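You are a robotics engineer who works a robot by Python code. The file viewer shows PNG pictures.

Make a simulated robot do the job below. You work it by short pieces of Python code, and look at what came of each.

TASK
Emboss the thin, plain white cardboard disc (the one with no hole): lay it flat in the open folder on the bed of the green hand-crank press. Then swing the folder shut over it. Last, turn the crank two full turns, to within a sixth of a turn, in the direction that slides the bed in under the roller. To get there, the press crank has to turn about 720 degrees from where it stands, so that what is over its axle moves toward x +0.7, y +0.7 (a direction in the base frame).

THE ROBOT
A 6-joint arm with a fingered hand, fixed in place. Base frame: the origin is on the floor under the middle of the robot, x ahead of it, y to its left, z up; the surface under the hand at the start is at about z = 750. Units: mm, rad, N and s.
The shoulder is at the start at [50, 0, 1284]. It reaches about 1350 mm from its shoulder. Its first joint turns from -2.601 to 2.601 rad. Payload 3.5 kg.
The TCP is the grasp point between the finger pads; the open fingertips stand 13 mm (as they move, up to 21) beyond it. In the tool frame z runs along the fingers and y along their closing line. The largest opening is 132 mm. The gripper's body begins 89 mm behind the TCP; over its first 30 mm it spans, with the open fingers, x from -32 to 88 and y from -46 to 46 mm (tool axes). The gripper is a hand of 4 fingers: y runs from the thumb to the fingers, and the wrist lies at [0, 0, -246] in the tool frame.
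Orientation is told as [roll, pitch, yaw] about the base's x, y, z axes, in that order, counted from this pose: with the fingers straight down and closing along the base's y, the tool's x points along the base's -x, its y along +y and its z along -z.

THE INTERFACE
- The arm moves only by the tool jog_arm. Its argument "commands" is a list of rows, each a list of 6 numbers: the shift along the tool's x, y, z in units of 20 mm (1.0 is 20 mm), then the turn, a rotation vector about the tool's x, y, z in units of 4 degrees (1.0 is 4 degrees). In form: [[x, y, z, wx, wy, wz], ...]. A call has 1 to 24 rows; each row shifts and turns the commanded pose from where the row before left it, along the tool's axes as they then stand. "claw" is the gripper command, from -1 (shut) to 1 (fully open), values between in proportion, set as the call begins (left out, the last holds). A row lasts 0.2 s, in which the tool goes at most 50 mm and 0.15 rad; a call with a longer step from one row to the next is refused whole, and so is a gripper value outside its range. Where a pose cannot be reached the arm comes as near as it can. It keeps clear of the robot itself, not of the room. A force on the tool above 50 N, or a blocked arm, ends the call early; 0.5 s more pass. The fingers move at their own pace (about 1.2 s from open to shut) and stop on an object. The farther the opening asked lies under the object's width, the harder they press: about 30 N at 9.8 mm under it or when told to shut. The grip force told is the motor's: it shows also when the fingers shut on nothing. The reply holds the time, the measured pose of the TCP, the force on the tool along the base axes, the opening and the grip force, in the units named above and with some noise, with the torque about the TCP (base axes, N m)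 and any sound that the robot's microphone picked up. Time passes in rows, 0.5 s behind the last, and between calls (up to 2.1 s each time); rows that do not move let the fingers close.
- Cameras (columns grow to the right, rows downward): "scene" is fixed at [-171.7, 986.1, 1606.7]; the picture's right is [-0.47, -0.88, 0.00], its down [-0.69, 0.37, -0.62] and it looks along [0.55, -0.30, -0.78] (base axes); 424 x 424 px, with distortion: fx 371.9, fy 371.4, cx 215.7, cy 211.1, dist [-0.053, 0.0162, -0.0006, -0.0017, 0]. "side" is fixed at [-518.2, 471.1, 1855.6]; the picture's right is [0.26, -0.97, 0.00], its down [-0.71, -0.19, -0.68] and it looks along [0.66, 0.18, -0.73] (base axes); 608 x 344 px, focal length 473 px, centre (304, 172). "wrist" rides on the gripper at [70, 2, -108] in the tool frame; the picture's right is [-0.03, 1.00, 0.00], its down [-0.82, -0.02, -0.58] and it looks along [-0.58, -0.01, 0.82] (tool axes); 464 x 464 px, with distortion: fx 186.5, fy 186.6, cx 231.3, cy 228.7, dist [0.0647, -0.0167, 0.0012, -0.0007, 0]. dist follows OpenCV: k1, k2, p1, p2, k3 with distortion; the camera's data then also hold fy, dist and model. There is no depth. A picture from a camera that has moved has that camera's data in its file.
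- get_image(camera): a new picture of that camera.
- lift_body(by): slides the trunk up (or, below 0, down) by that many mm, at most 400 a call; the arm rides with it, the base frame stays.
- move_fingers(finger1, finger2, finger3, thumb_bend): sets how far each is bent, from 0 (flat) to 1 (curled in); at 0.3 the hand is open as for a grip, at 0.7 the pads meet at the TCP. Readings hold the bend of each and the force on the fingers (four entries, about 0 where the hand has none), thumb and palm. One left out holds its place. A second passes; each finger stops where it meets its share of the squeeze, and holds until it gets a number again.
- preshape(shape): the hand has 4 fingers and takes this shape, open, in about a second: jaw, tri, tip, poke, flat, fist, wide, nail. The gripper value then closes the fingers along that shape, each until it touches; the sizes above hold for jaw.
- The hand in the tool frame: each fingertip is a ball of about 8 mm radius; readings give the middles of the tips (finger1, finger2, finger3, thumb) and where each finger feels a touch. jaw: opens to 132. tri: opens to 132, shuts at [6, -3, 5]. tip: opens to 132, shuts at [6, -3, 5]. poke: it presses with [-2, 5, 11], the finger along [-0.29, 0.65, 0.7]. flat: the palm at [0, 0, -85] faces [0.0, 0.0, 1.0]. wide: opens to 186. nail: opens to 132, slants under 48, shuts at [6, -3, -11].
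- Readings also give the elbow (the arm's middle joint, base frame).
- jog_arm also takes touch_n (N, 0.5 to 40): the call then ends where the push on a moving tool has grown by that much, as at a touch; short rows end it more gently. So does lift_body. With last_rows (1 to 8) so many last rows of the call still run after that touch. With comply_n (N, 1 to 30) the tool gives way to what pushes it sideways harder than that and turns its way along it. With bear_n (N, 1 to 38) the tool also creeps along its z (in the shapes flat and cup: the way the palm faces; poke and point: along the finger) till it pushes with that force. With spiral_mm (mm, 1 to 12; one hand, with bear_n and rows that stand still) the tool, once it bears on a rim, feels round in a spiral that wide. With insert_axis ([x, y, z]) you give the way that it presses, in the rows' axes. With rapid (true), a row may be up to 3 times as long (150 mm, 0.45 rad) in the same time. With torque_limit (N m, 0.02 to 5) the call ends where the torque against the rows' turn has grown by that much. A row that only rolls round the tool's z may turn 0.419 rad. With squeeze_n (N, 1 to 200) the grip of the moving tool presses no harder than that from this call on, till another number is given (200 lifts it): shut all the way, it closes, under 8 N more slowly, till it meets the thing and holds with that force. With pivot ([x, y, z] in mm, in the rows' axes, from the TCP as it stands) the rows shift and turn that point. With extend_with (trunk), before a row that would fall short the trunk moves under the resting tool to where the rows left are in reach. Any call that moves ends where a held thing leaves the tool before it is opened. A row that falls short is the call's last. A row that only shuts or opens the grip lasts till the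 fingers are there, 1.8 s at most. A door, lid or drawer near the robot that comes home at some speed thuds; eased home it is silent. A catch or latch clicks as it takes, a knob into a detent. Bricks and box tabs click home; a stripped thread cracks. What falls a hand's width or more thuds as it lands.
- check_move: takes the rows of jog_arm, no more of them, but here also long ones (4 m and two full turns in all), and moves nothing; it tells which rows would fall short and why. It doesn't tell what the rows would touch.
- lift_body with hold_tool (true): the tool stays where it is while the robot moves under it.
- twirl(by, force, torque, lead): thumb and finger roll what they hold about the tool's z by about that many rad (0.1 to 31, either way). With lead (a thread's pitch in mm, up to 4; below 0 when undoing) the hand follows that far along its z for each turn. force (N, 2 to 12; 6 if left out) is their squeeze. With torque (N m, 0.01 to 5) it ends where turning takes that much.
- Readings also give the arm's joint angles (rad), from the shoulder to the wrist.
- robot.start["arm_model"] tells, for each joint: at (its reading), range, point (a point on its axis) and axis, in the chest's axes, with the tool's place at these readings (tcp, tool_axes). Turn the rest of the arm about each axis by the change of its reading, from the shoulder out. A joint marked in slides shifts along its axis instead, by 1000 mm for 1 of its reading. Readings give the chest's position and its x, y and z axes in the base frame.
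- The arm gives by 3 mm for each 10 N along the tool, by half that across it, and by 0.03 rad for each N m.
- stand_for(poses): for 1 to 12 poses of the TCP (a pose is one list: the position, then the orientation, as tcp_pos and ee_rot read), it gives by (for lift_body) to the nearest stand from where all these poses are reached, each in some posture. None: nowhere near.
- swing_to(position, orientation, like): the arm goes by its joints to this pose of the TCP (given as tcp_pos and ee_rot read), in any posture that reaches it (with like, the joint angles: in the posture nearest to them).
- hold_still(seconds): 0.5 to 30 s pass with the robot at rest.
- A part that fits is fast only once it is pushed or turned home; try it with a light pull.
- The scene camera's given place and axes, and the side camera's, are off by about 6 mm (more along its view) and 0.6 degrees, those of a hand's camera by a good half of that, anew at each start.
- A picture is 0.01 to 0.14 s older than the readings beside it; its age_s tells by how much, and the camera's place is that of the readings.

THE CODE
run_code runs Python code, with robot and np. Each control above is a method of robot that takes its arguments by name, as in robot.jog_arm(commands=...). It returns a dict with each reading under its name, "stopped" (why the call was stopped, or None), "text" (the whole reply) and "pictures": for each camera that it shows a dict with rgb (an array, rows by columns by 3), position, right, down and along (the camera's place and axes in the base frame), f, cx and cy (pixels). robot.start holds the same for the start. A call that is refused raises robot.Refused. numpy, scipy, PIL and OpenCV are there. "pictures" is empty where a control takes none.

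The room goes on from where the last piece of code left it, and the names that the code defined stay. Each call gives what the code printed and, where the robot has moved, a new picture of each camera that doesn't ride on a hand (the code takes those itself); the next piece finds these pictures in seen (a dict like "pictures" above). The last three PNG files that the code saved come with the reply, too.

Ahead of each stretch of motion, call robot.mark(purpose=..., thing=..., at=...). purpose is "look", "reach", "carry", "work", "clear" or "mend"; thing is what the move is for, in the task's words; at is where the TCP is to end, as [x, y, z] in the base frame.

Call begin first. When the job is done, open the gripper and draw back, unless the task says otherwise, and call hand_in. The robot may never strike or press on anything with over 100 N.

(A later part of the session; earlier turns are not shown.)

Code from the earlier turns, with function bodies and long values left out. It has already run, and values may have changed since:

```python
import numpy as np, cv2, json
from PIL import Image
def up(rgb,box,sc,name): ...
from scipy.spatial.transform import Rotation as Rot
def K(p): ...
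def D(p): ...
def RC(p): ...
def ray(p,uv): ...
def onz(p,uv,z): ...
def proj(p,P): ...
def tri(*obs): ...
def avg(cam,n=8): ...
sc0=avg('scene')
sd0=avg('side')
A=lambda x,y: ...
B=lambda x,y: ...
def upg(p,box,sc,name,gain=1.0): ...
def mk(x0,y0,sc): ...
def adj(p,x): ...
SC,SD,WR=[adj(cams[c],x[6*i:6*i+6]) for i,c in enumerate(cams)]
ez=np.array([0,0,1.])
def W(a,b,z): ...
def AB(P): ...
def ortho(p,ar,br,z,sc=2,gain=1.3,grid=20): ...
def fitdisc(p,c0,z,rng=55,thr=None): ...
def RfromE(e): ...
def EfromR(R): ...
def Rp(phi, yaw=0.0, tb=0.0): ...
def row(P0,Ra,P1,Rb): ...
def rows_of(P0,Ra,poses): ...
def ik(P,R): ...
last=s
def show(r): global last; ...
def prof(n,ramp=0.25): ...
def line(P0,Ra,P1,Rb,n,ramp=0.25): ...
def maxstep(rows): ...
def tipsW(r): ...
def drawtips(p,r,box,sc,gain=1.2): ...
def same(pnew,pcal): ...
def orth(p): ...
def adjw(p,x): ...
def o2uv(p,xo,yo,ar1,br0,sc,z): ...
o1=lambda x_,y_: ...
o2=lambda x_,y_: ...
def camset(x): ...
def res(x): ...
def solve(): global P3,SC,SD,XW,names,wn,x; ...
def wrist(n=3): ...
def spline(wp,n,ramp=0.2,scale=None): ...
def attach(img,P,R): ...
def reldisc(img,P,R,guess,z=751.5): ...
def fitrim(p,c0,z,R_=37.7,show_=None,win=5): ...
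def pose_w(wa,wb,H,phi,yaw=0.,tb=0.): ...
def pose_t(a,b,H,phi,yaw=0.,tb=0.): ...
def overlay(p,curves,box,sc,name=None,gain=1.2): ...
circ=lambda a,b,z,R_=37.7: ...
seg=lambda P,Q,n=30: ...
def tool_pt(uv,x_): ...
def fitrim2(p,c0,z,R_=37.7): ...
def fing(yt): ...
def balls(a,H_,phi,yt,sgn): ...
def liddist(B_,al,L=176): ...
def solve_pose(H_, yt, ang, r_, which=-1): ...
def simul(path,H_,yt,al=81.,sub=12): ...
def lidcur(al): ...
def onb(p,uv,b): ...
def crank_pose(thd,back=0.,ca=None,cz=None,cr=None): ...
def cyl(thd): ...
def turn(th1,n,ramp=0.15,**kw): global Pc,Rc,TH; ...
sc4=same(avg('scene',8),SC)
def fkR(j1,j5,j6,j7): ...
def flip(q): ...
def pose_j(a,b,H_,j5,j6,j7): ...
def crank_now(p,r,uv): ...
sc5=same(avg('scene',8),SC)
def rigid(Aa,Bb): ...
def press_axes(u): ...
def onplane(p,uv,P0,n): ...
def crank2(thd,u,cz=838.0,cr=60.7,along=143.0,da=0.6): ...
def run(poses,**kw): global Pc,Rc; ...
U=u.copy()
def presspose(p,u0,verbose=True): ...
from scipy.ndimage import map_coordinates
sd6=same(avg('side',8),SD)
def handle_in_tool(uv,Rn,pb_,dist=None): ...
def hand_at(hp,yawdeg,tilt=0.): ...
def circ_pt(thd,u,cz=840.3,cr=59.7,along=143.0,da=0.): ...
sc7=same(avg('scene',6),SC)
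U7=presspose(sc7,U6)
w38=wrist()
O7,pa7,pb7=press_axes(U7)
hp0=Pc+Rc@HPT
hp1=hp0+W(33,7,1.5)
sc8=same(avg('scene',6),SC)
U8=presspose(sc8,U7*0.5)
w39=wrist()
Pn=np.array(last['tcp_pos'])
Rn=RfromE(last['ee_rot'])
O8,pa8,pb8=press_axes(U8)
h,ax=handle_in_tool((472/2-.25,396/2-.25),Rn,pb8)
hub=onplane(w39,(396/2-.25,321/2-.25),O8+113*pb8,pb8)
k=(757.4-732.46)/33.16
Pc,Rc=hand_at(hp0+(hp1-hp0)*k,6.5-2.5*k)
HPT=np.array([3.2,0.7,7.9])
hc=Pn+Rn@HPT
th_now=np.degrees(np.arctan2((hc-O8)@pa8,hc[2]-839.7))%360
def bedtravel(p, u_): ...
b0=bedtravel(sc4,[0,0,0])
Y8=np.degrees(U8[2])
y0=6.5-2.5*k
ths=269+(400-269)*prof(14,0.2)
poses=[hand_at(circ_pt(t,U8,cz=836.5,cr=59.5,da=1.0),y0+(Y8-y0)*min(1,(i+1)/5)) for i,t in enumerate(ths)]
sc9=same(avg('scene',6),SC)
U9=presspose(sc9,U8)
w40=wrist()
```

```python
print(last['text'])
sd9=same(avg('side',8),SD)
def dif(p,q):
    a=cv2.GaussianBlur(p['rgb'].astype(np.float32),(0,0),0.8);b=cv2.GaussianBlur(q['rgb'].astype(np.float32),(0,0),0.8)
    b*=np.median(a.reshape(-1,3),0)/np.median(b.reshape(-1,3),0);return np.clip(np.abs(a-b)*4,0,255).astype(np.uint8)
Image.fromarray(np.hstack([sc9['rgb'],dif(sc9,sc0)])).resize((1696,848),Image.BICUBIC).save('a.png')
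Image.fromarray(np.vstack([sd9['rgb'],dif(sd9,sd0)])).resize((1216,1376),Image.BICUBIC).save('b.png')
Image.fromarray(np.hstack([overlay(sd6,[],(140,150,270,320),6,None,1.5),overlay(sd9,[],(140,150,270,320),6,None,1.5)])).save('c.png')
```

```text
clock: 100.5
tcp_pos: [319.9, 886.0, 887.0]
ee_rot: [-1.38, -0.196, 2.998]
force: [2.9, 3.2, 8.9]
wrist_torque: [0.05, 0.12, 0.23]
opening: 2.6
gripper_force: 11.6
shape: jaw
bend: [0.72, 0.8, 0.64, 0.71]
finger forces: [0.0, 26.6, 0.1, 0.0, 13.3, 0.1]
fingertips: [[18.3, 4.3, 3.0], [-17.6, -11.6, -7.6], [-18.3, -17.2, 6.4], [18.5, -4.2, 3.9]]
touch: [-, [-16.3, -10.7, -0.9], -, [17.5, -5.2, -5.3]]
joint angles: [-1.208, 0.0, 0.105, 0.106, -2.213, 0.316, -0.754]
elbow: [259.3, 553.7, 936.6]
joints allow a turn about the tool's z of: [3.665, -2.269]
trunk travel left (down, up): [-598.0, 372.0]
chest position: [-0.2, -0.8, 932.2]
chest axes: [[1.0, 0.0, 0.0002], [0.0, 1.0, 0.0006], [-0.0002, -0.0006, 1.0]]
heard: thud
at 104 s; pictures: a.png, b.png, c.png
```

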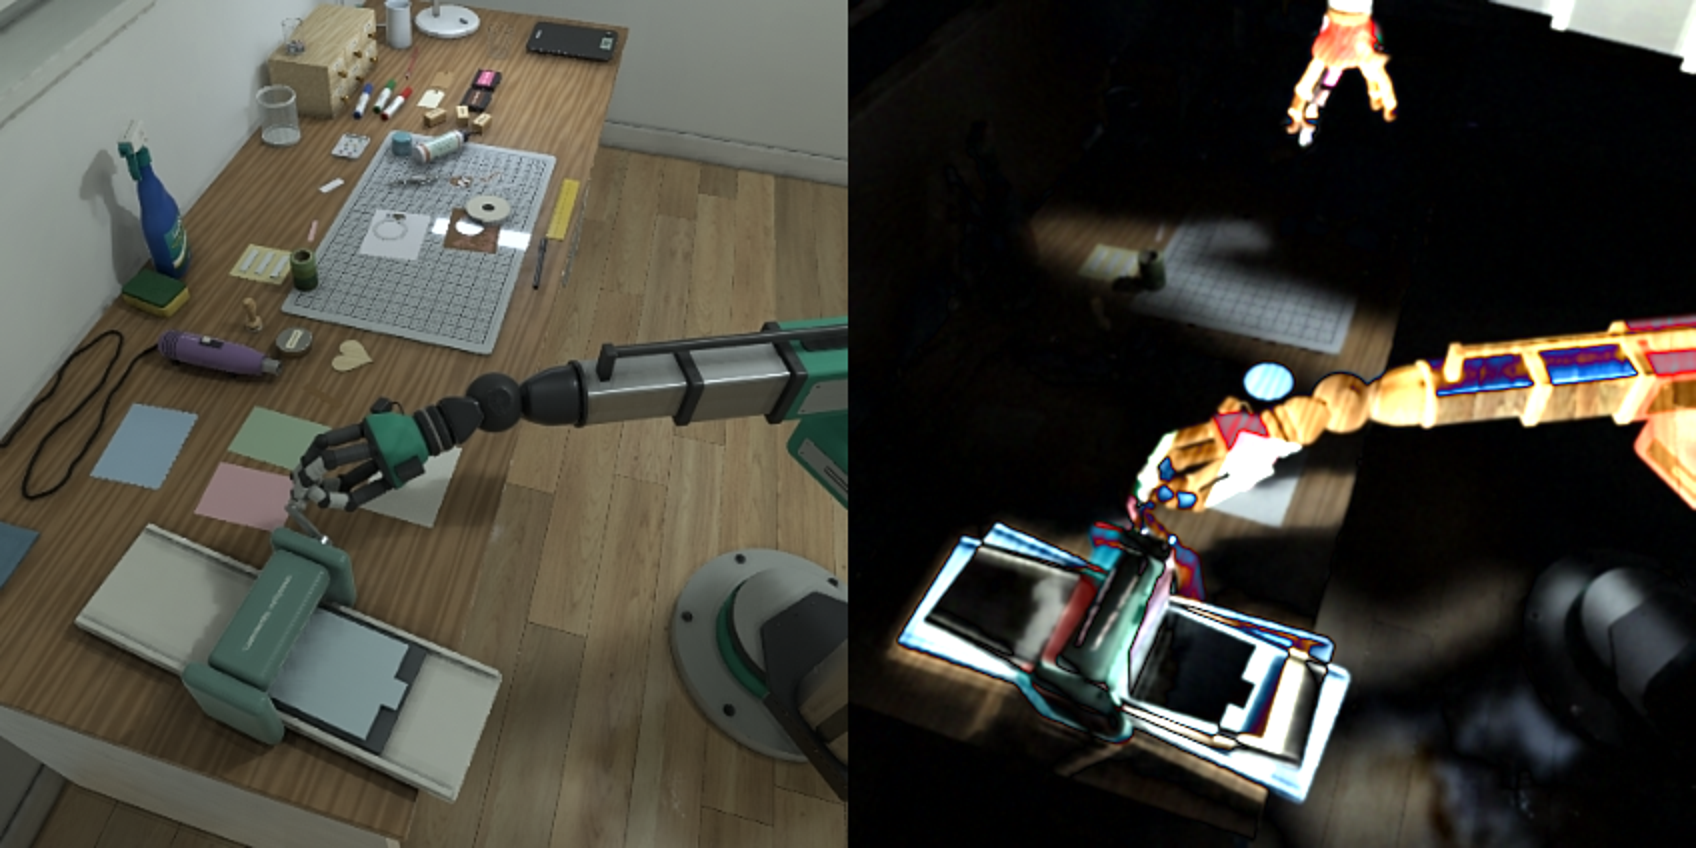

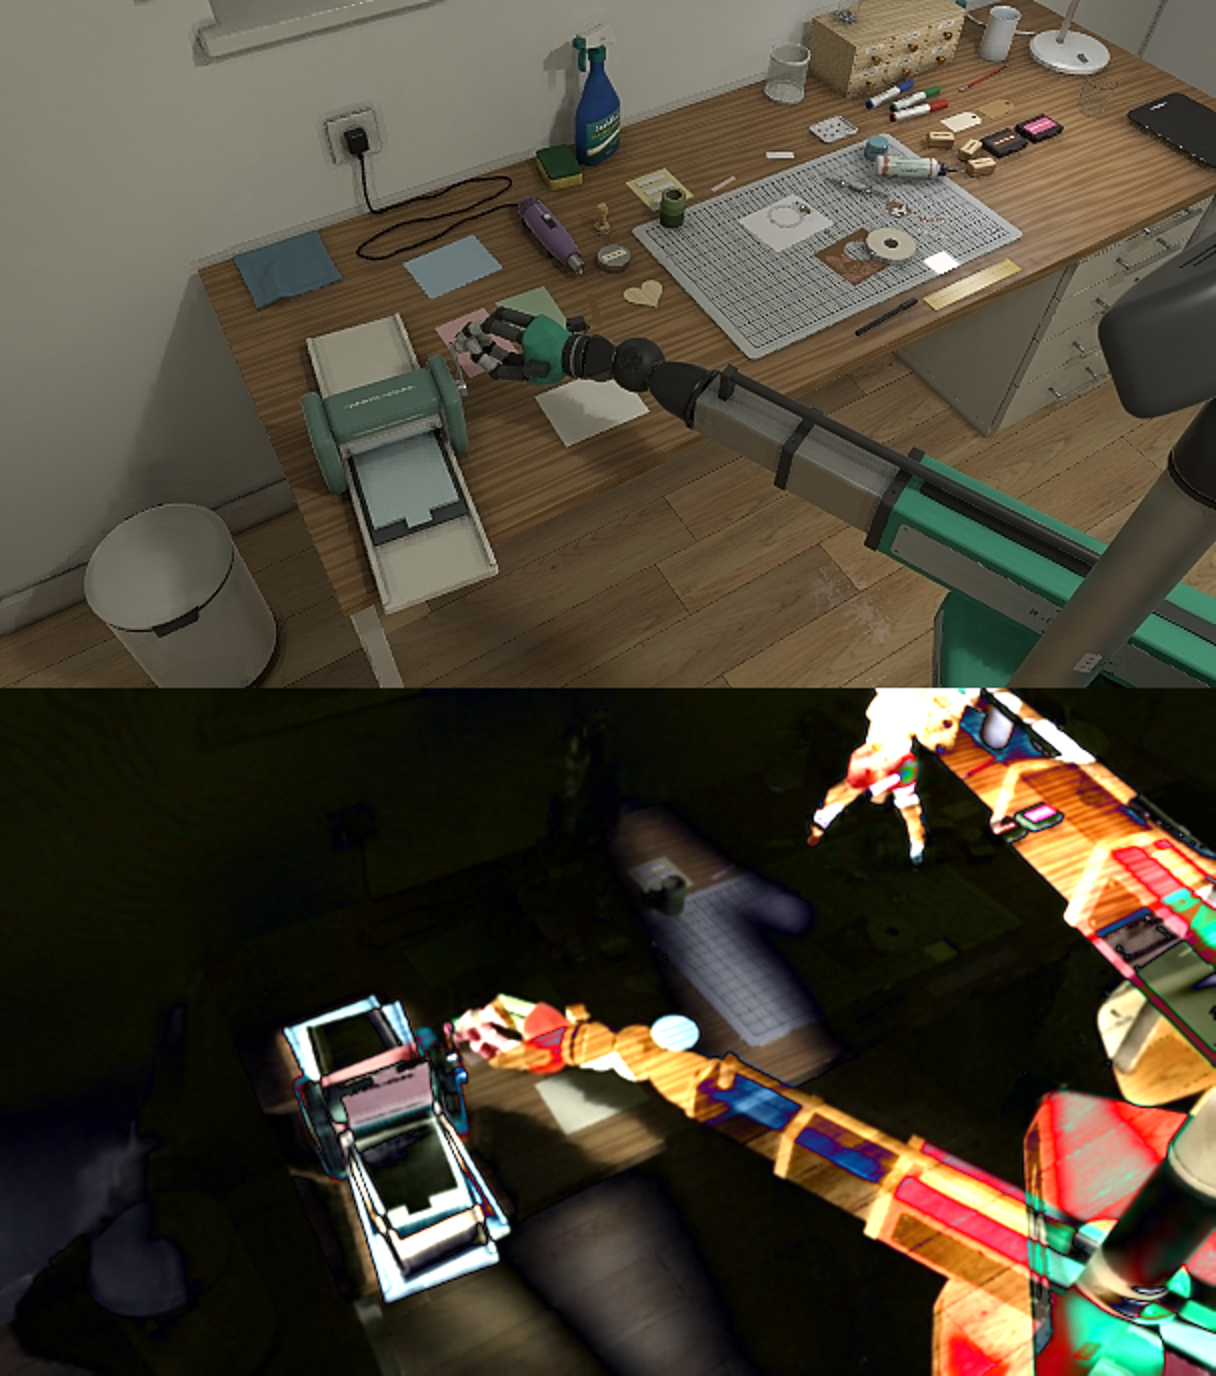

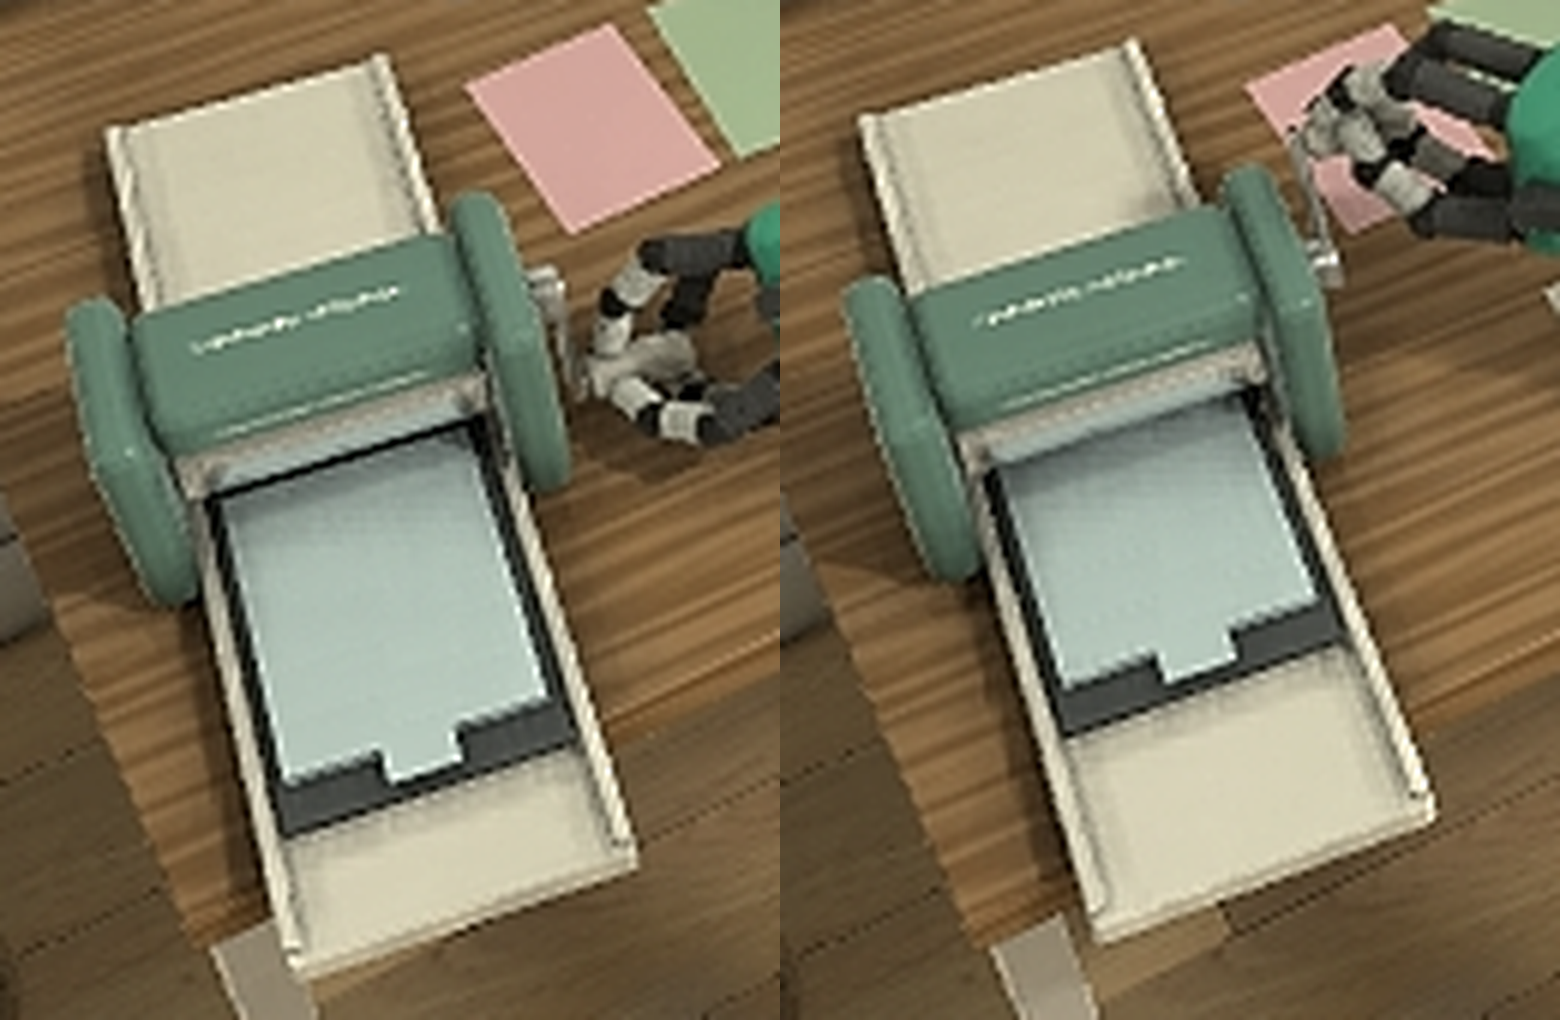

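```python
HPT=np.array([0,0,5.]);Y9=np.degrees(U9[2])
print(AB(Pc+Rc@HPT),AB(circ_pt(38,U9,cz=839.0,cr=59.5,da=0.5)))
cp=lambda t,U_=None:circ_pt(t,U9 if U_ is None else U_,cz=838.8,cr=59.6,da=0.5)
ths=np.r_[37,39,41,41+(135-41)*prof(10,0.25)]
poses=[hand_at(cp(t),Y9) for t in ths]
r=run(poses,claw=-0.84,squeeze_n=200)
sc10=same(avg('scene',6),SC);U10=presspose(sc10,U9);print('bed',bedtravel(sc10,U10)-b0)
w41=wrist();overlay(w41,[],(100,100,380,340),3,'a.png',1.4);overlay(sc10,[],(15,215,275,420),5,'b.png',1.4);print(r['text'])
```

```text
[ 855.74 -402.75  883.91] [ 857.28 -402.58  885.89]
(np.float64(12.704370268262897), np.float64(0.08807255576271285)) every row is in reach
stop None | t 108.9 abz [ 859.7 -399.8  800.6] phi 44.5 x_ab [ 0.37  0.76 -0.54] H 932.5 F(abz) [ 1.34 -0.35  2.9 ] op 10.3 0.0 chest 932.2 J [-1.164, 0.0, 0.131, 0.133, -2.503, 0.73, -0.093]
cmd [ 860.02 -398.66  799.34] torque [ 0.06 -0.01  0.15] [1.8, 5.9, 0.0, 0.0, 4.1, 0.0] [[18.3, 8.0, 3.7], [-18.4, -5.8, -5.8], [-17.7, -18.2, 7.1], [19.2, -10.6, 4.1]]
press shift -21.3 -0.1 turn 7.35
bed [79.75 80.75]
clock: 108.9
tcp_pos: [325.2, 890.6, 800.6]
ee_rot: [-0.882, -0.569, 2.808]
force: [0.7, 1.2, 2.9]
wrist_torque: [0.03, 0.05, 0.15]
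opening: 10.3
gripper_force: 0.0
shape: jaw
bend: [0.71, 0.78, 0.63, 0.67]
finger forces: [1.8, 5.9, 0.0, 0.0, 4.1, 0.0]
fingertips: [[18.3, 8.0, 3.7], [-18.4, -5.8, -5.8], [-17.7, -18.2, 7.1], [19.2, -10.6, 4.1]]
touch: [[14.9, 4.5, -1.2], [-13.9, -2.9, 1.0], -, [16.3, -10.1, -4.0]]
joint angles: [-1.164, 0.0, 0.131, 0.133, -2.503, 0.73, -0.093]
elbow: [305.0, 590.0, 932.2]
joints allow a turn about the tool's z of: [2.967, -2.793]
trunk travel left (down, up): [-598.0, 372.0]
chest position: [-0.1, -0.5, 932.2]
chest axes: [[1.0, 0.0, 0.0001], [0.0, 1.0, 0.0002], [-0.0001, -0.0002, 1.0]]
at 109 s; pictures: scene, side, a.png, b.png
```

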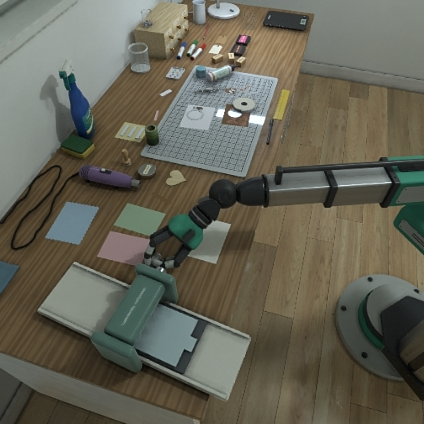

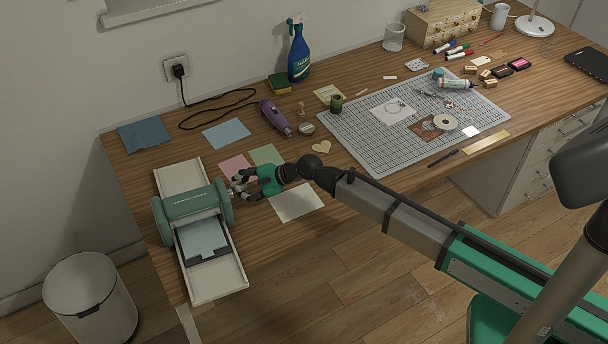

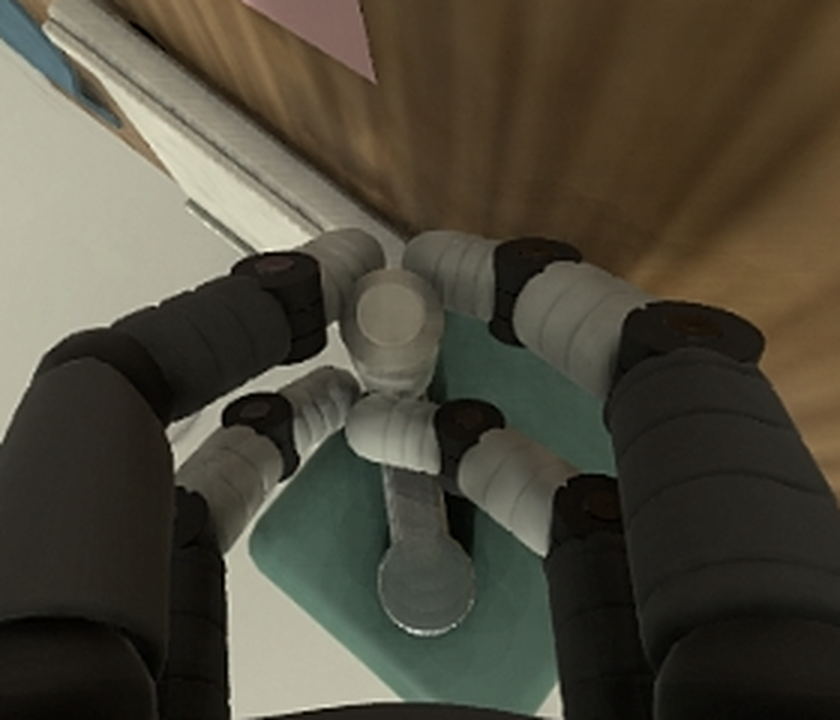

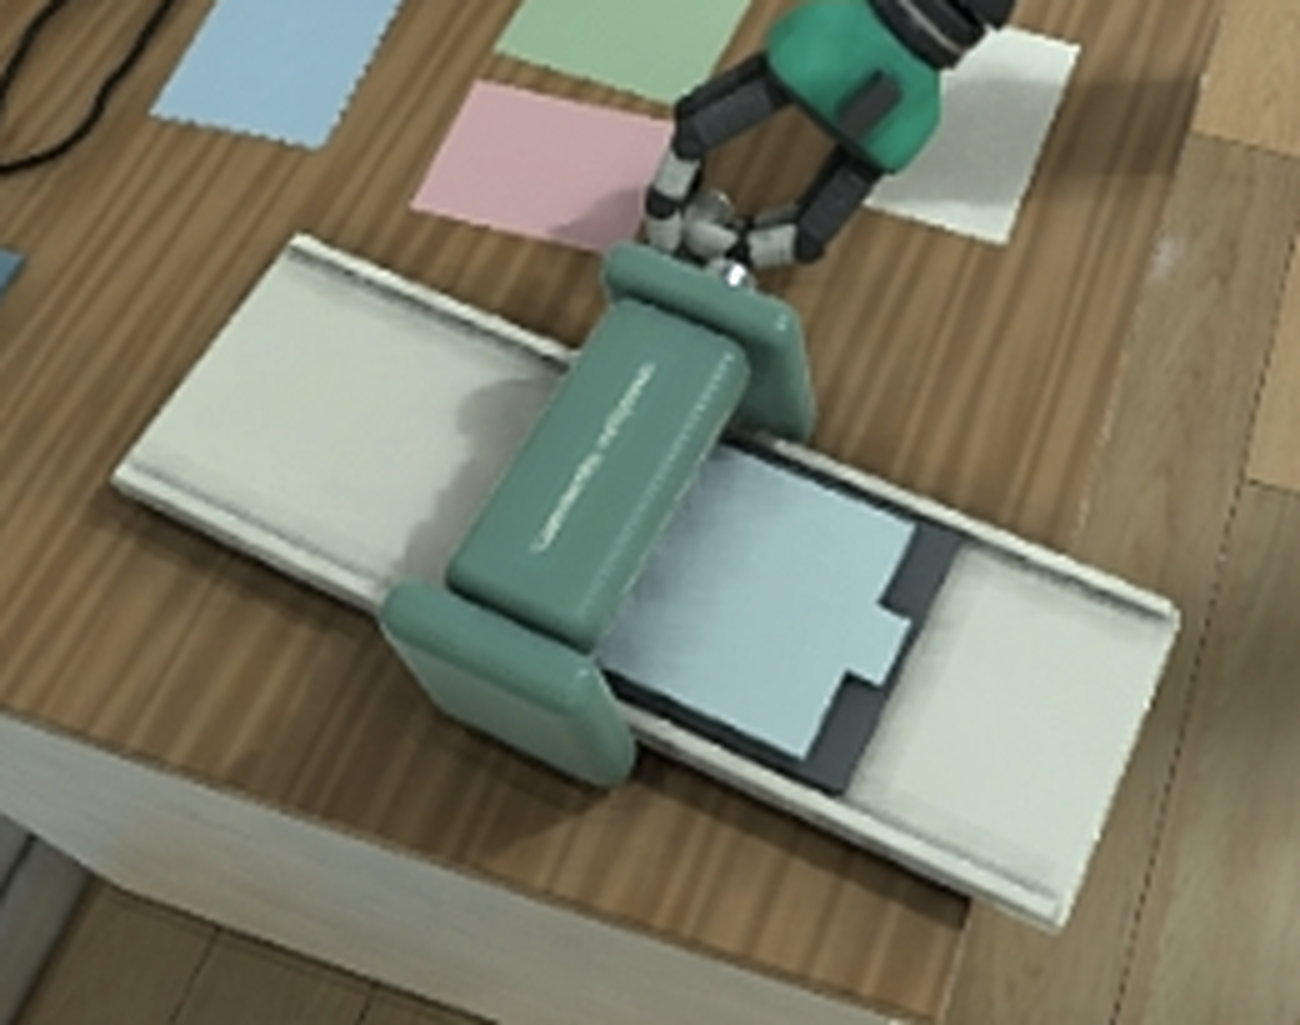

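```python
Pn=np.array(last['tcp_pos']);Rn=RfromE(last['ee_rot']);Oq,paq,pbq=press_axes(U10);C5=mk(100,100,3)
h,ax=handle_in_tool(C5(391,313),Rn,pbq);hc=Pn+Rn@h;print('handle',h,AB(hc),'along',(hc-Oq)@pbq,'cmd',AB(Pc+Rc@h))
for q in (w41,attach(w41,Pn,Rn),attach(w41,Pc,Rc)):
    hub=onplane(q,C5(426,585),Oq+113*pbq,pbq);he=onplane(q,C5(391,313),Oq+167*pbq,pbq)
    print('hub',(hub-Oq)@paq,hub[2],'hend',(he-Oq)@paq,he[2],'theta',np.degrees(np.arctan2((he-hub)@paq,he[2]-hub[2])),'r',np.hypot((he-hub)@paq,he[2]-hub[2]))
HPT=h.copy()
for t in (132,135,160,180,200):
    P,R=hand_at(circ_pt(t,U10,cz=838.5,cr=59.6,da=0.5),Y9);print(t,AB(P+R@HPT),'lowest tip',min((P+R@np.array(q))[2]-8 for q in last['fingertips']).round(1),flip(ik(P,R)))
```

```text
handle [-0.52 -1.66  4.48] [ 863.21 -402.92  799.56] along 141.8612528797577 cmd [ 863.53 -401.78  798.29]
hub -0.40112748334430853 841.6539873571782 hend 42.91641719861927 802.0258590038397 theta 132.45316742543147 r 58.70943905423194
hub -1.2353832810231844 839.8099056997853 hend 42.60401337840429 800.0337447807999 theta 132.2179427449151 r 59.194895699845965
hub -0.872240477869074 838.5183229684419 hend 43.247709556088715 798.5813509074267 theta 132.15110388929833 r 59.51076985219771
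132 [ 864.78 -401.57  798.62] lowest tip 774.7 [ -1.16 743.76 931.5   -2.51   0.73  -0.09]
135 [ 862.65 -401.85  796.36] lowest tip 772.4 [ -1.16 744.18 931.5   -2.51   0.74  -0.08]
160 [ 841.07 -404.63  782.49] lowest tip 758.6 [ -1.17 741.58 931.5   -2.51   0.83   0.02]
180 [ 820.85 -407.24  778.9 ] lowest tip 755.0 [ -1.18 728.93 931.5   -2.52   0.85   0.06]
200 [ 800.64 -409.85  782.49] lowest tip 758.6 [ -1.19 706.27 931.5   -2.54   0.82   0.05]
at 109 s; pictures: none, as the robot has not moved
```

```python
cp=lambda t:circ_pt(t,U10,cz=838.0,cr=59.8,da=-0.6)
poses=[hand_at(cp(t),Y9) for t in 132+(210-132)*prof(8,0.25)]
robot.mark(purpose='work',thing='press crank',at=[float(v) for v in hand_at(cp(360),Y9)[0]])
r=run(poses)
sc11=same(avg('scene',6),SC);U11=presspose(sc11,U10);print('bed',bedtravel(sc11,U11)-b0)
w42=wrist();overlay(w42,[],(100,100,380,340),3,'a.png',1.4);
```

```text
(np.float64(13.567574508183998), np.float64(0.06440669589363826)) every row is in reach
stop None | t 111.0 abz [ 789.06 -407.22  789.3 ] phi 50.2 x_ab [ 0.31  0.75 -0.58] H 933.3 F(abz) [ 5.02 -0.21  2.2 ] op 10.6 0.1 chest 932.3 J [-1.206, 0.0, 0.106, 0.108, -2.546, 0.784, 0.04]
cmd [ 786.73 -408.08  787.59] torque [0.13 0.02 0.1 ] [0.9, 5.6, 0.1, 0.0, 6.6, 0.0] [[18.3, 8.0, 3.7], [-18.4, -4.4, -5.2], [-17.7, -18.2, 7.1], [19.0, -12.5, 4.8]]
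press shift -21.4 -0.1 turn 7.35
bed [93.25 93.75]
at 111 s; pictures: scene, side, a.png
```

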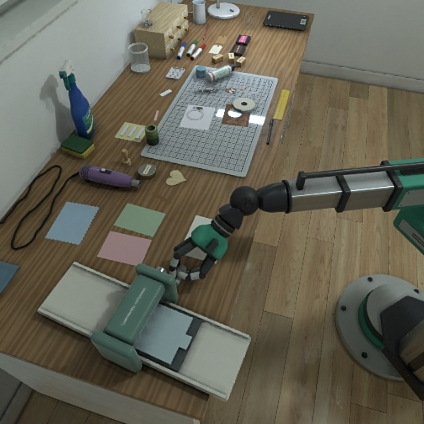

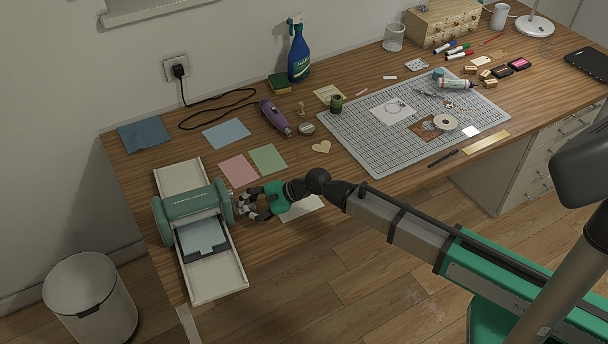

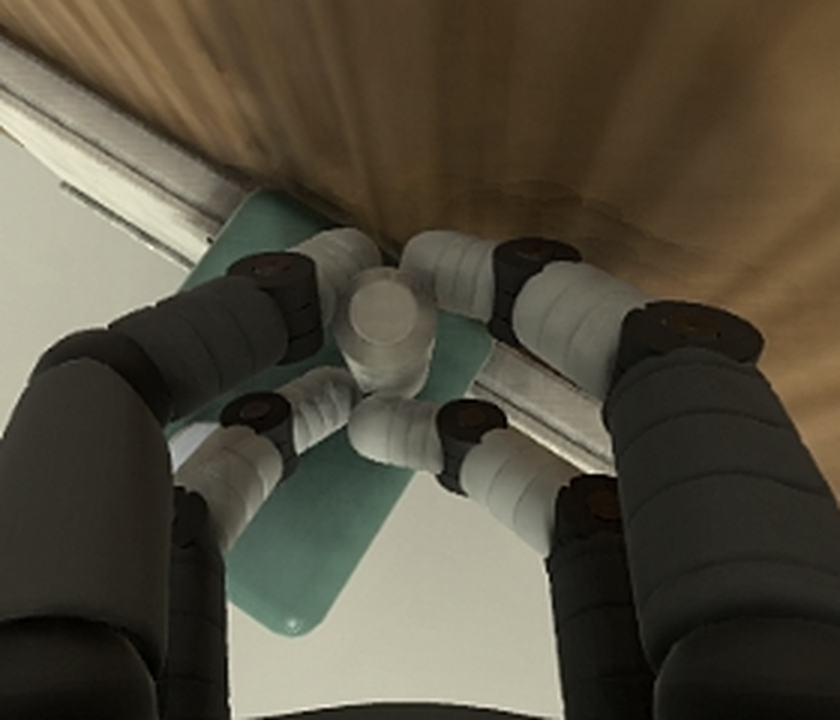

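```python
def cp2(t):
    k=min(1,(t-210)/25);return circ_pt(t,U10,cz=838.0+0.5*k,cr=59.8-0.5*k,da=-0.6)
poses=[hand_at(cp2(t),Y9) for t in 210+(363-210)*prof(14,0.2)]
r=run(poses)
sc12=same(avg('scene',6),SC);U12=presspose(sc12,U11);print('bed',bedtravel(sc12,U12)-b0)
w43=wrist();overlay(w43,[],(100,100,380,340),3,'a.png',1.4);overlay(sc12,[],(15,215,275,420),5,'b.png',1.4);
Pn=np.array(r['tcp_pos']);Rn=RfromE(r['ee_rot']);Oq,paq,pbq=press_axes(U12);hc=Pn+Rn@HPT
print('theta',np.degrees(np.arctan2((hc-Oq)@paq+0.7,hc[2]-839.7)))
```

```text
(np.float64(14.070161278977967), np.float64(0.09742105373867414)) every row is in reach
stop None | t 114.3 abz [ 817.42 -404.18  897.5 ] phi 10.4 x_ab [ 0.6   0.79 -0.15] H 932.4 F(abz) [-4.74 -0.64  5.4 ] op 9.1 0.0 chest 932.3 J [-1.237, 0.0, 0.087, 0.089, -2.145, 0.262, -0.864]
cmd [ 819.33 -403.87  896.65] torque [ 0.09 -0.01  0.07] [1.5, 7.7, 0.0, 0.1, 0.0, 0.1] [[18.1, 5.5, 1.8], [-18.0, -9.1, -7.5], [-17.7, -18.2, 7.1], [17.5, -10.3, 4.4]]
press shift -21.4 -0.1 turn 7.34
bed [116.75 118.  ]
theta 1.2378933885217602
at 114 s; pictures: scene, side, a.png, b.png
```

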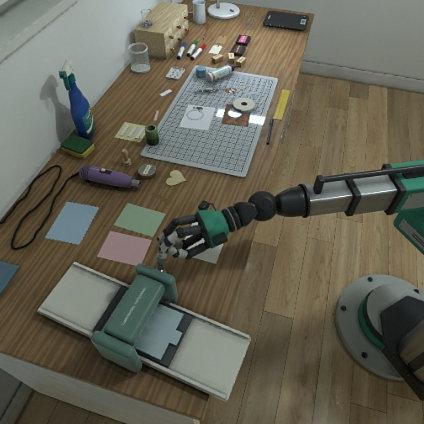

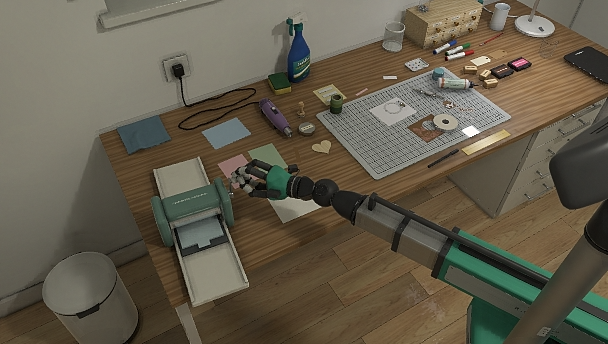

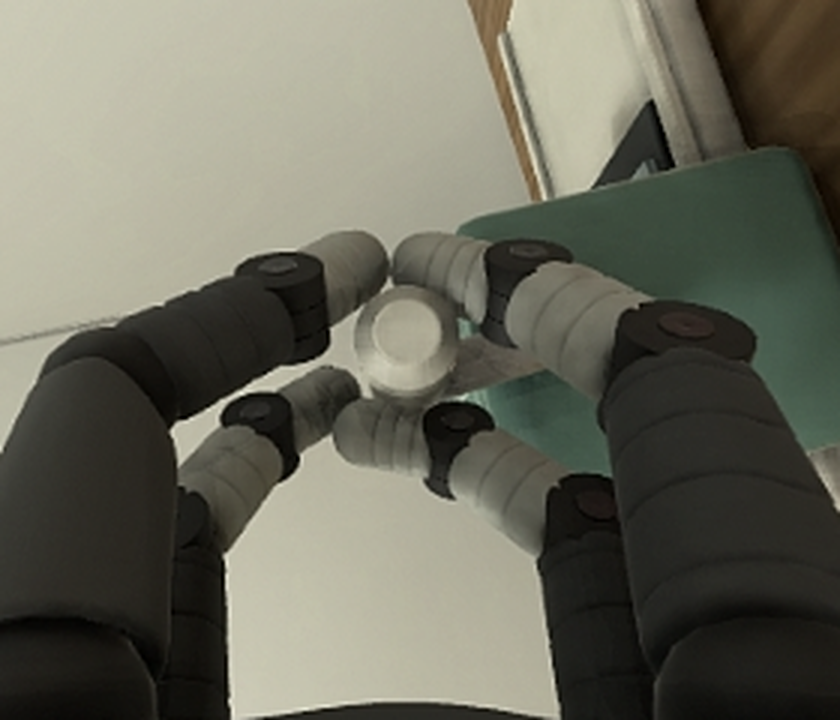

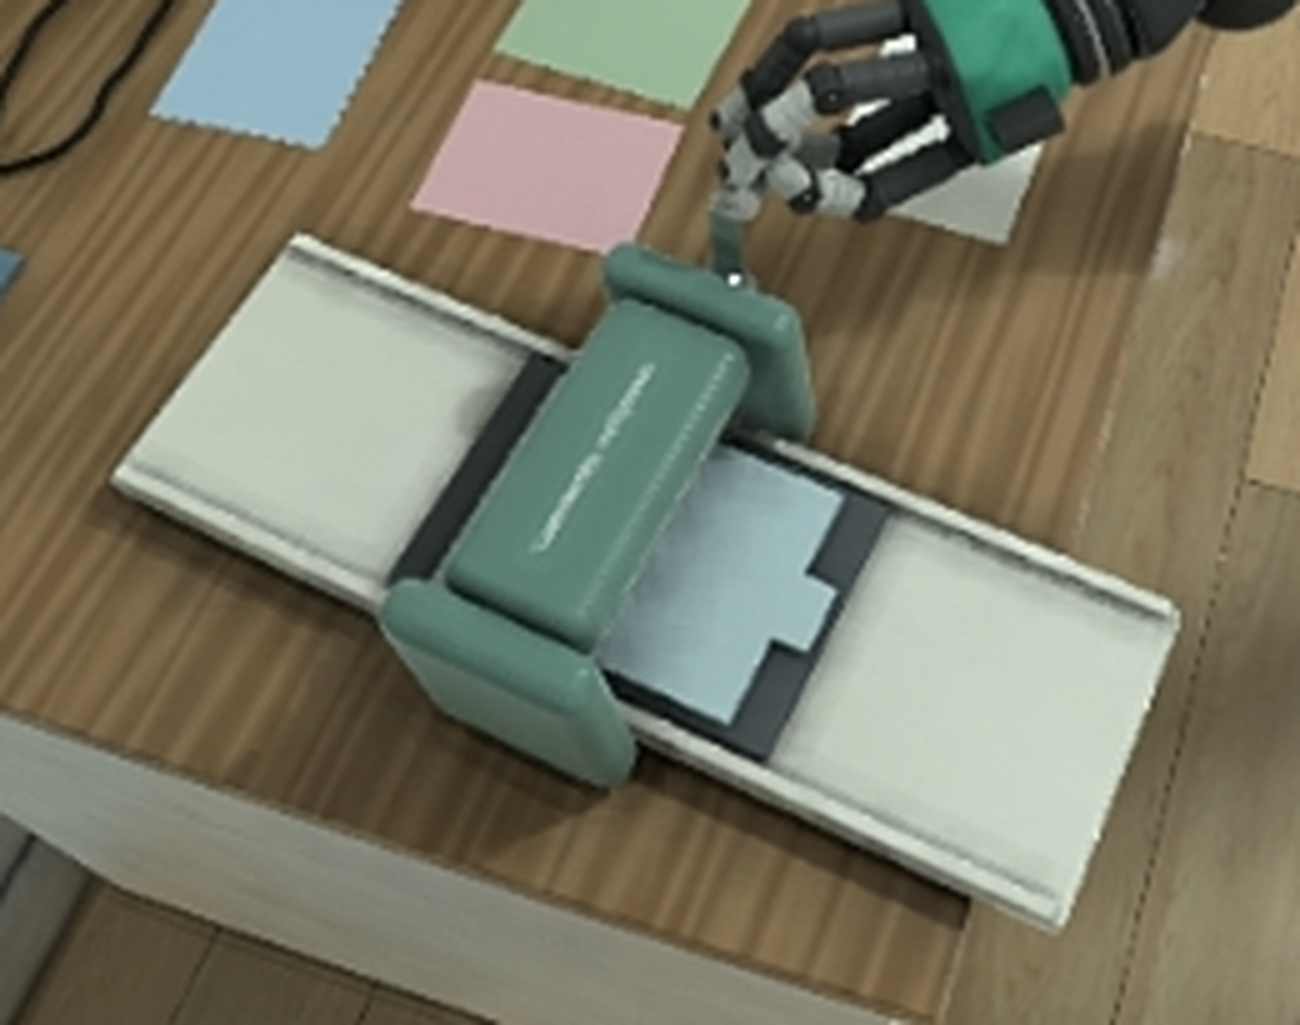

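```python
ds=[0.8,2,4,10,24,45,68,86,95]
poses=[(Pc+pbq*d-paq*max(0,d-45)*0.4,Rc) for d in ds]
robot.mark(purpose='clear',thing='press crank',at=[float(v) for v in poses[-1][0]])
r=run(poses,claw=1);print(r['text'])
sc13=same(avg('scene',8),SC);sd13=same(avg('side',8),SD);U13=presspose(sc13,U12);print('bed',bedtravel(sc13,U13)-b0)
w44=wrist(5);overlay(w44,[],(120,100,380,340),4,'a.png',1.4)
Image.fromarray(np.hstack([overlay(sc13,[],(25,215,265,410),4,None,1.4)[:780],overlay(sd13,[],(135,140,275,335),4,None,1.5)])).save('b.png')
```

```text
(np.float64(24.77175811281869), np.float64(0.0)) every row is in reach
stop None | t 118.5 abz [ 788.64 -312.89  897.2 ] phi 10.2 x_ab [ 0.6   0.79 -0.14] H 931.7 F(abz) [0.57 0.42 0.1 ] op 131.2 0.1 chest 932.3 J [-1.122, 0.0, 0.056, 0.058, -1.981, 0.363, -1.044]
cmd [ 787.36 -312.2   896.65] torque [-0.01 -0.01  0.  ] [0.1, 0.0, 0.0, 0.0, 0.0, 0.1] [[17.5, 74.3, 4.9], [-18.4, 74.2, 5.2], [-17.5, -74.4, 4.9], [18.1, -73.3, 4.7]]
clock: 118.5
tcp_pos: [336.4, 778.9, 897.2]
ee_rot: [-1.429, -0.141, 3.008]
force: [0.7, 0.1, 0.1]
wrist_torque: [-0.01, 0.0, 0.0]
opening: 131.2
gripper_force: 0.1
shape: jaw
bend: [0.3, 0.3, 0.3, 0.3]
finger forces: [0.1, 0.0, 0.0, 0.0, 0.0, 0.1]
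fingertips: [[17.5, 74.3, 4.9], [-18.4, 74.2, 5.2], [-17.5, -74.4, 4.9], [18.1, -73.3, 4.7]]
joint angles: [-1.122, 0.0, 0.056, 0.058, -1.981, 0.363, -1.044]
elbow: [267.2, 444.1, 933.5]
joints allow a turn about the tool's z of: [4.014, -1.92]
trunk travel left (down, up): [-598.0, 372.0]
chest position: [-0.1, -0.3, 932.3]
chest axes: [[1.0, 0.0, 0.0], [0.0, 1.0, 0.0], [0.0, 0.0, 1.0]]
press shift -21.4 -0.2 turn 7.37
bed [118.5  118.75]
at 118 s; pictures: scene, side, a.png, b.png
```

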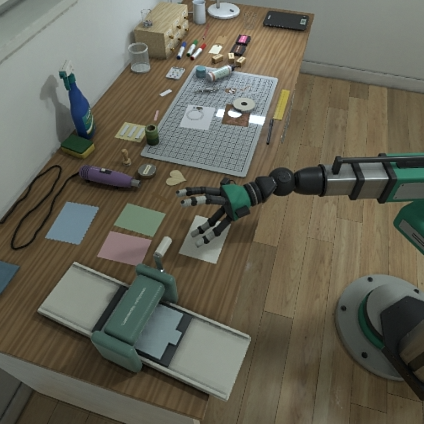

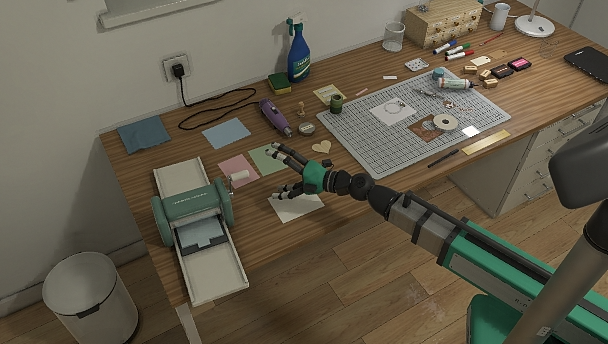

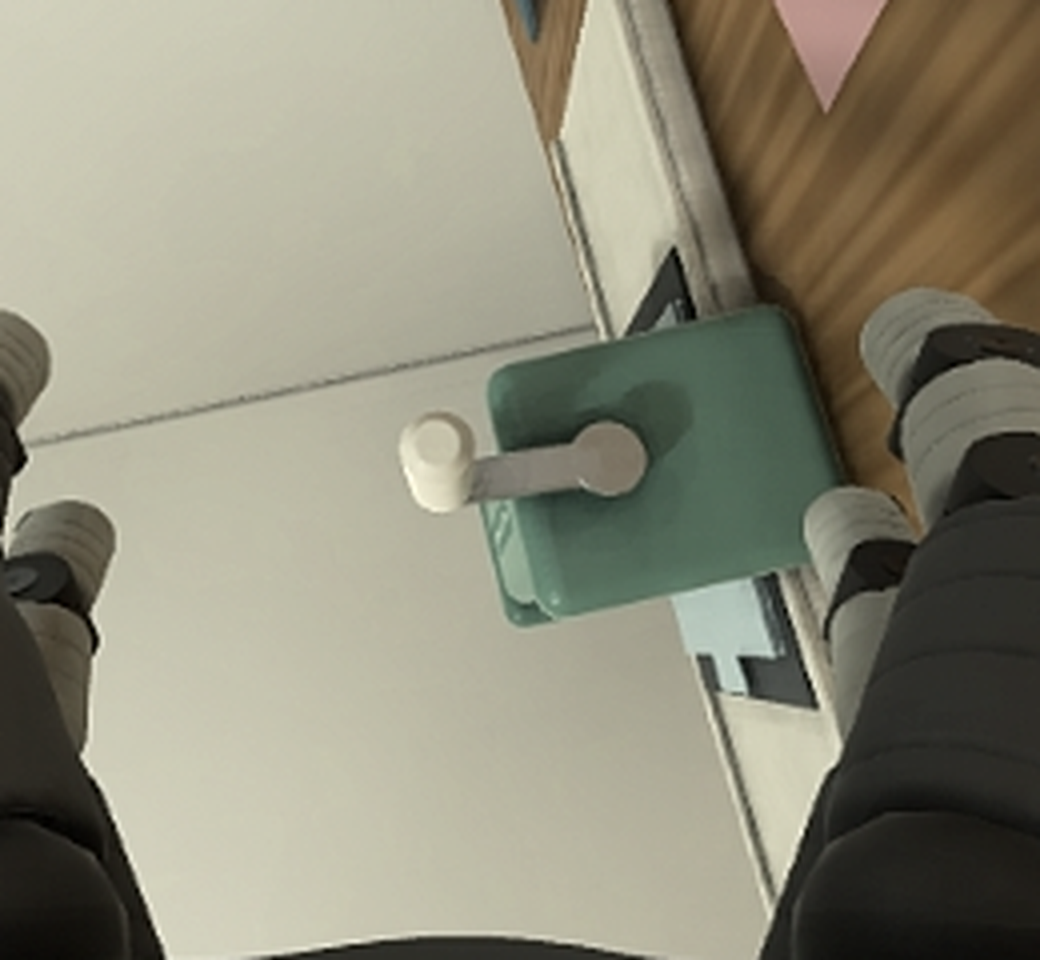

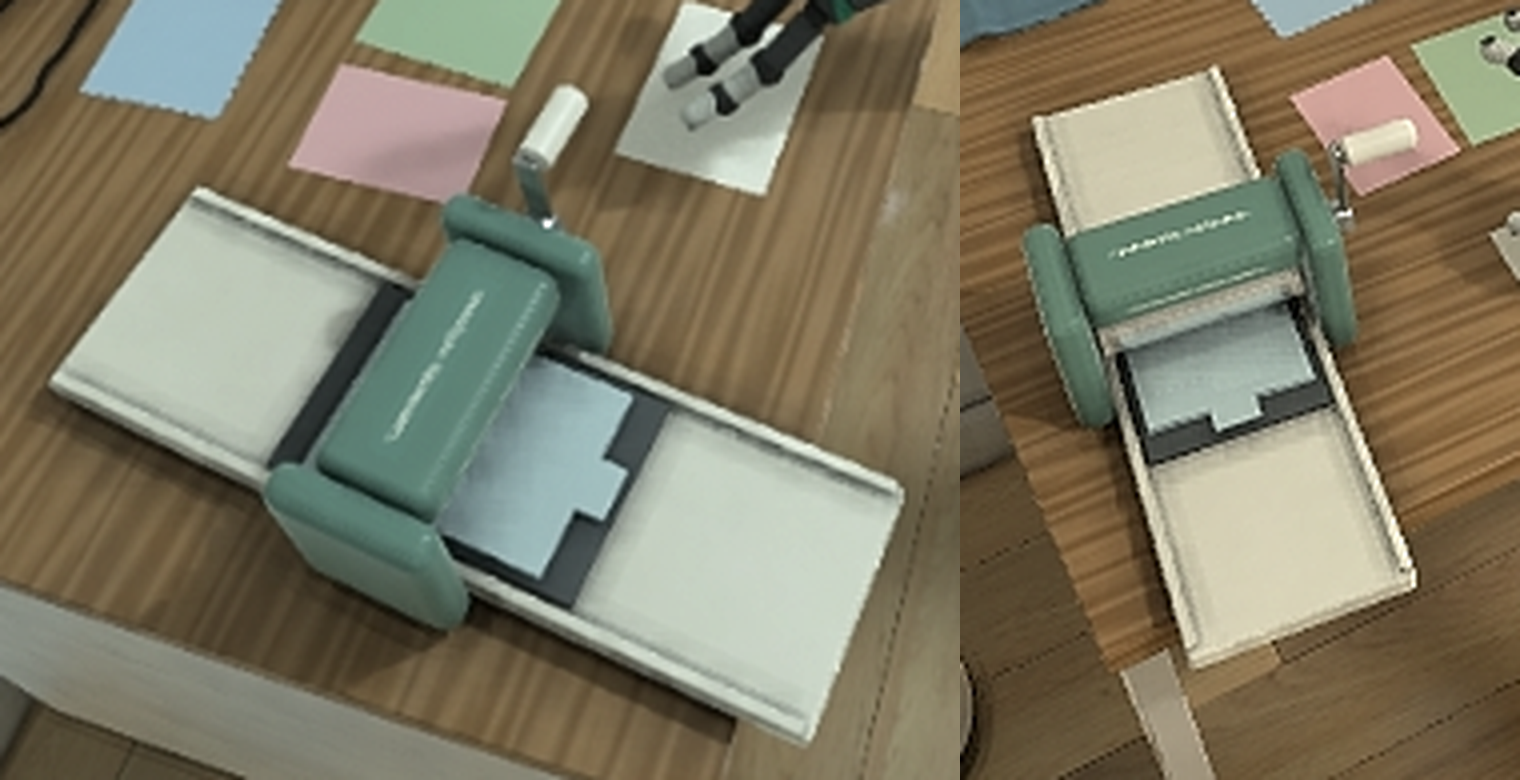

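```python
Oq,paq,pbq=press_axes(U13);C6=mk(120,100,4)
hub=onplane(w44,C6(610,458),Oq+113*pbq,pbq);he=onplane(w44,C6(437,443),Oq+167*pbq,pbq)
print('final angle past top',np.degrees(np.arctan2((he-hub)@paq,he[2]-hub[2])),'r',np.hypot((he-hub)@paq,he[2]-hub[2]))
for q in [(-249,-74),(-249,74),(240,-74),(240,74)]:
    print('corner moved',np.linalg.norm(Oq+q[0]*paq+q[1]*pbq-W(860+q[0],-549+q[1],0)).round(1))
Image.fromarray(np.hstack([sc13['rgb'],dif(sc13,sc0)])).resize((1696,848),Image.BICUBIC).save('a.png')
```

```text
final angle past top 3.7674613003043826 r 58.87878869867552
corner moved 33.0
corner moved 43.6
corner moved 34.2
corner moved 44.5
at 118 s; pictures: a.png
```

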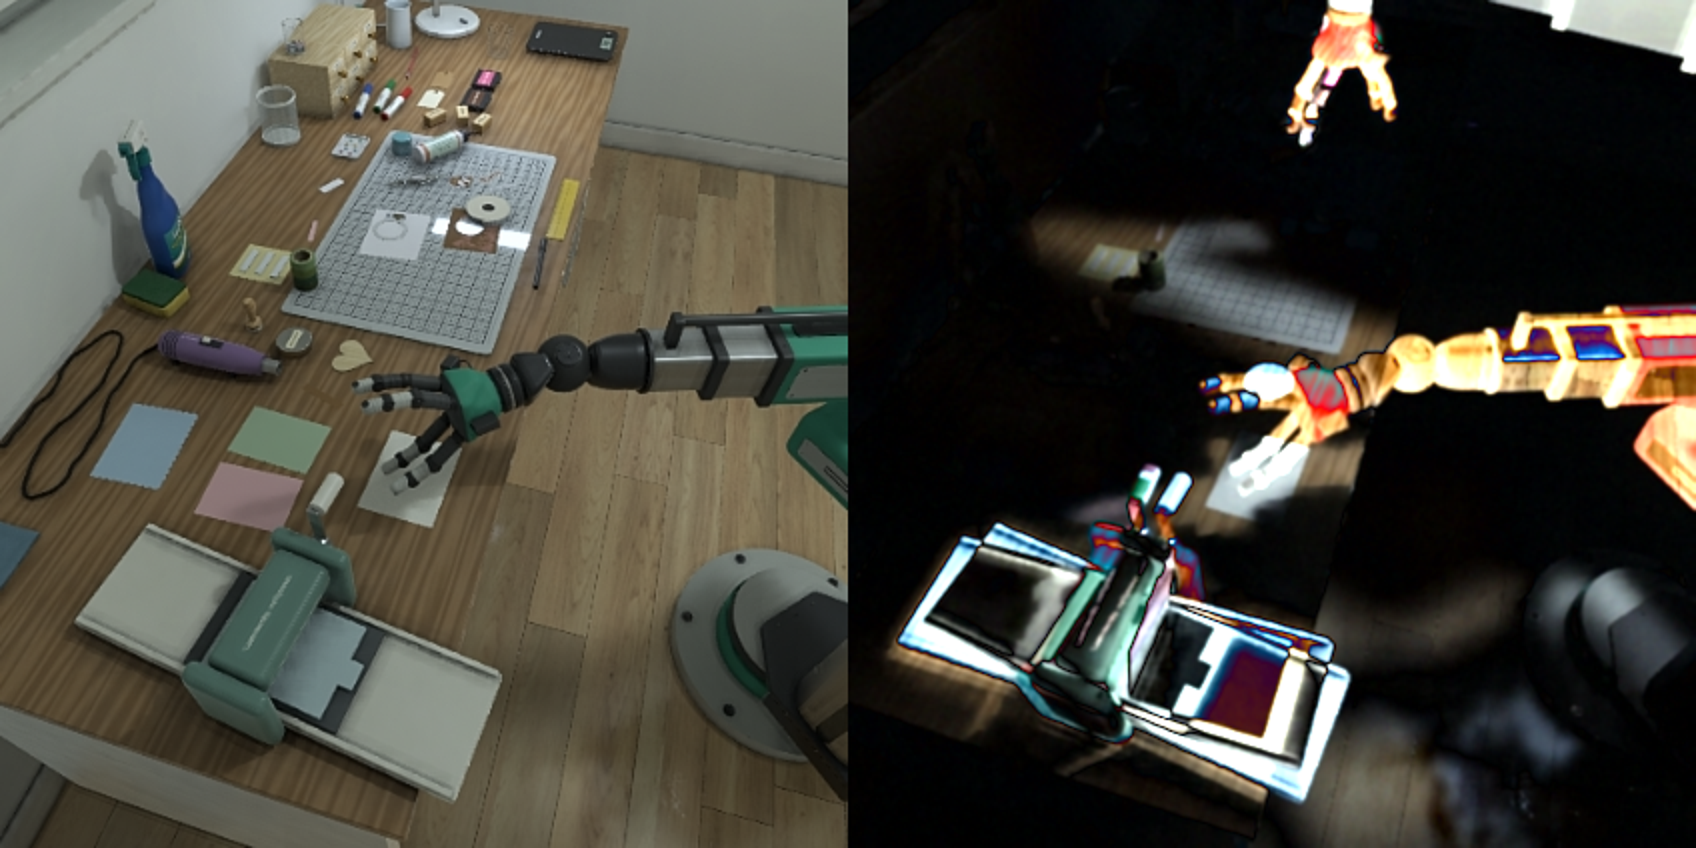

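Request:
hand_in()

```text
Handed in.
```

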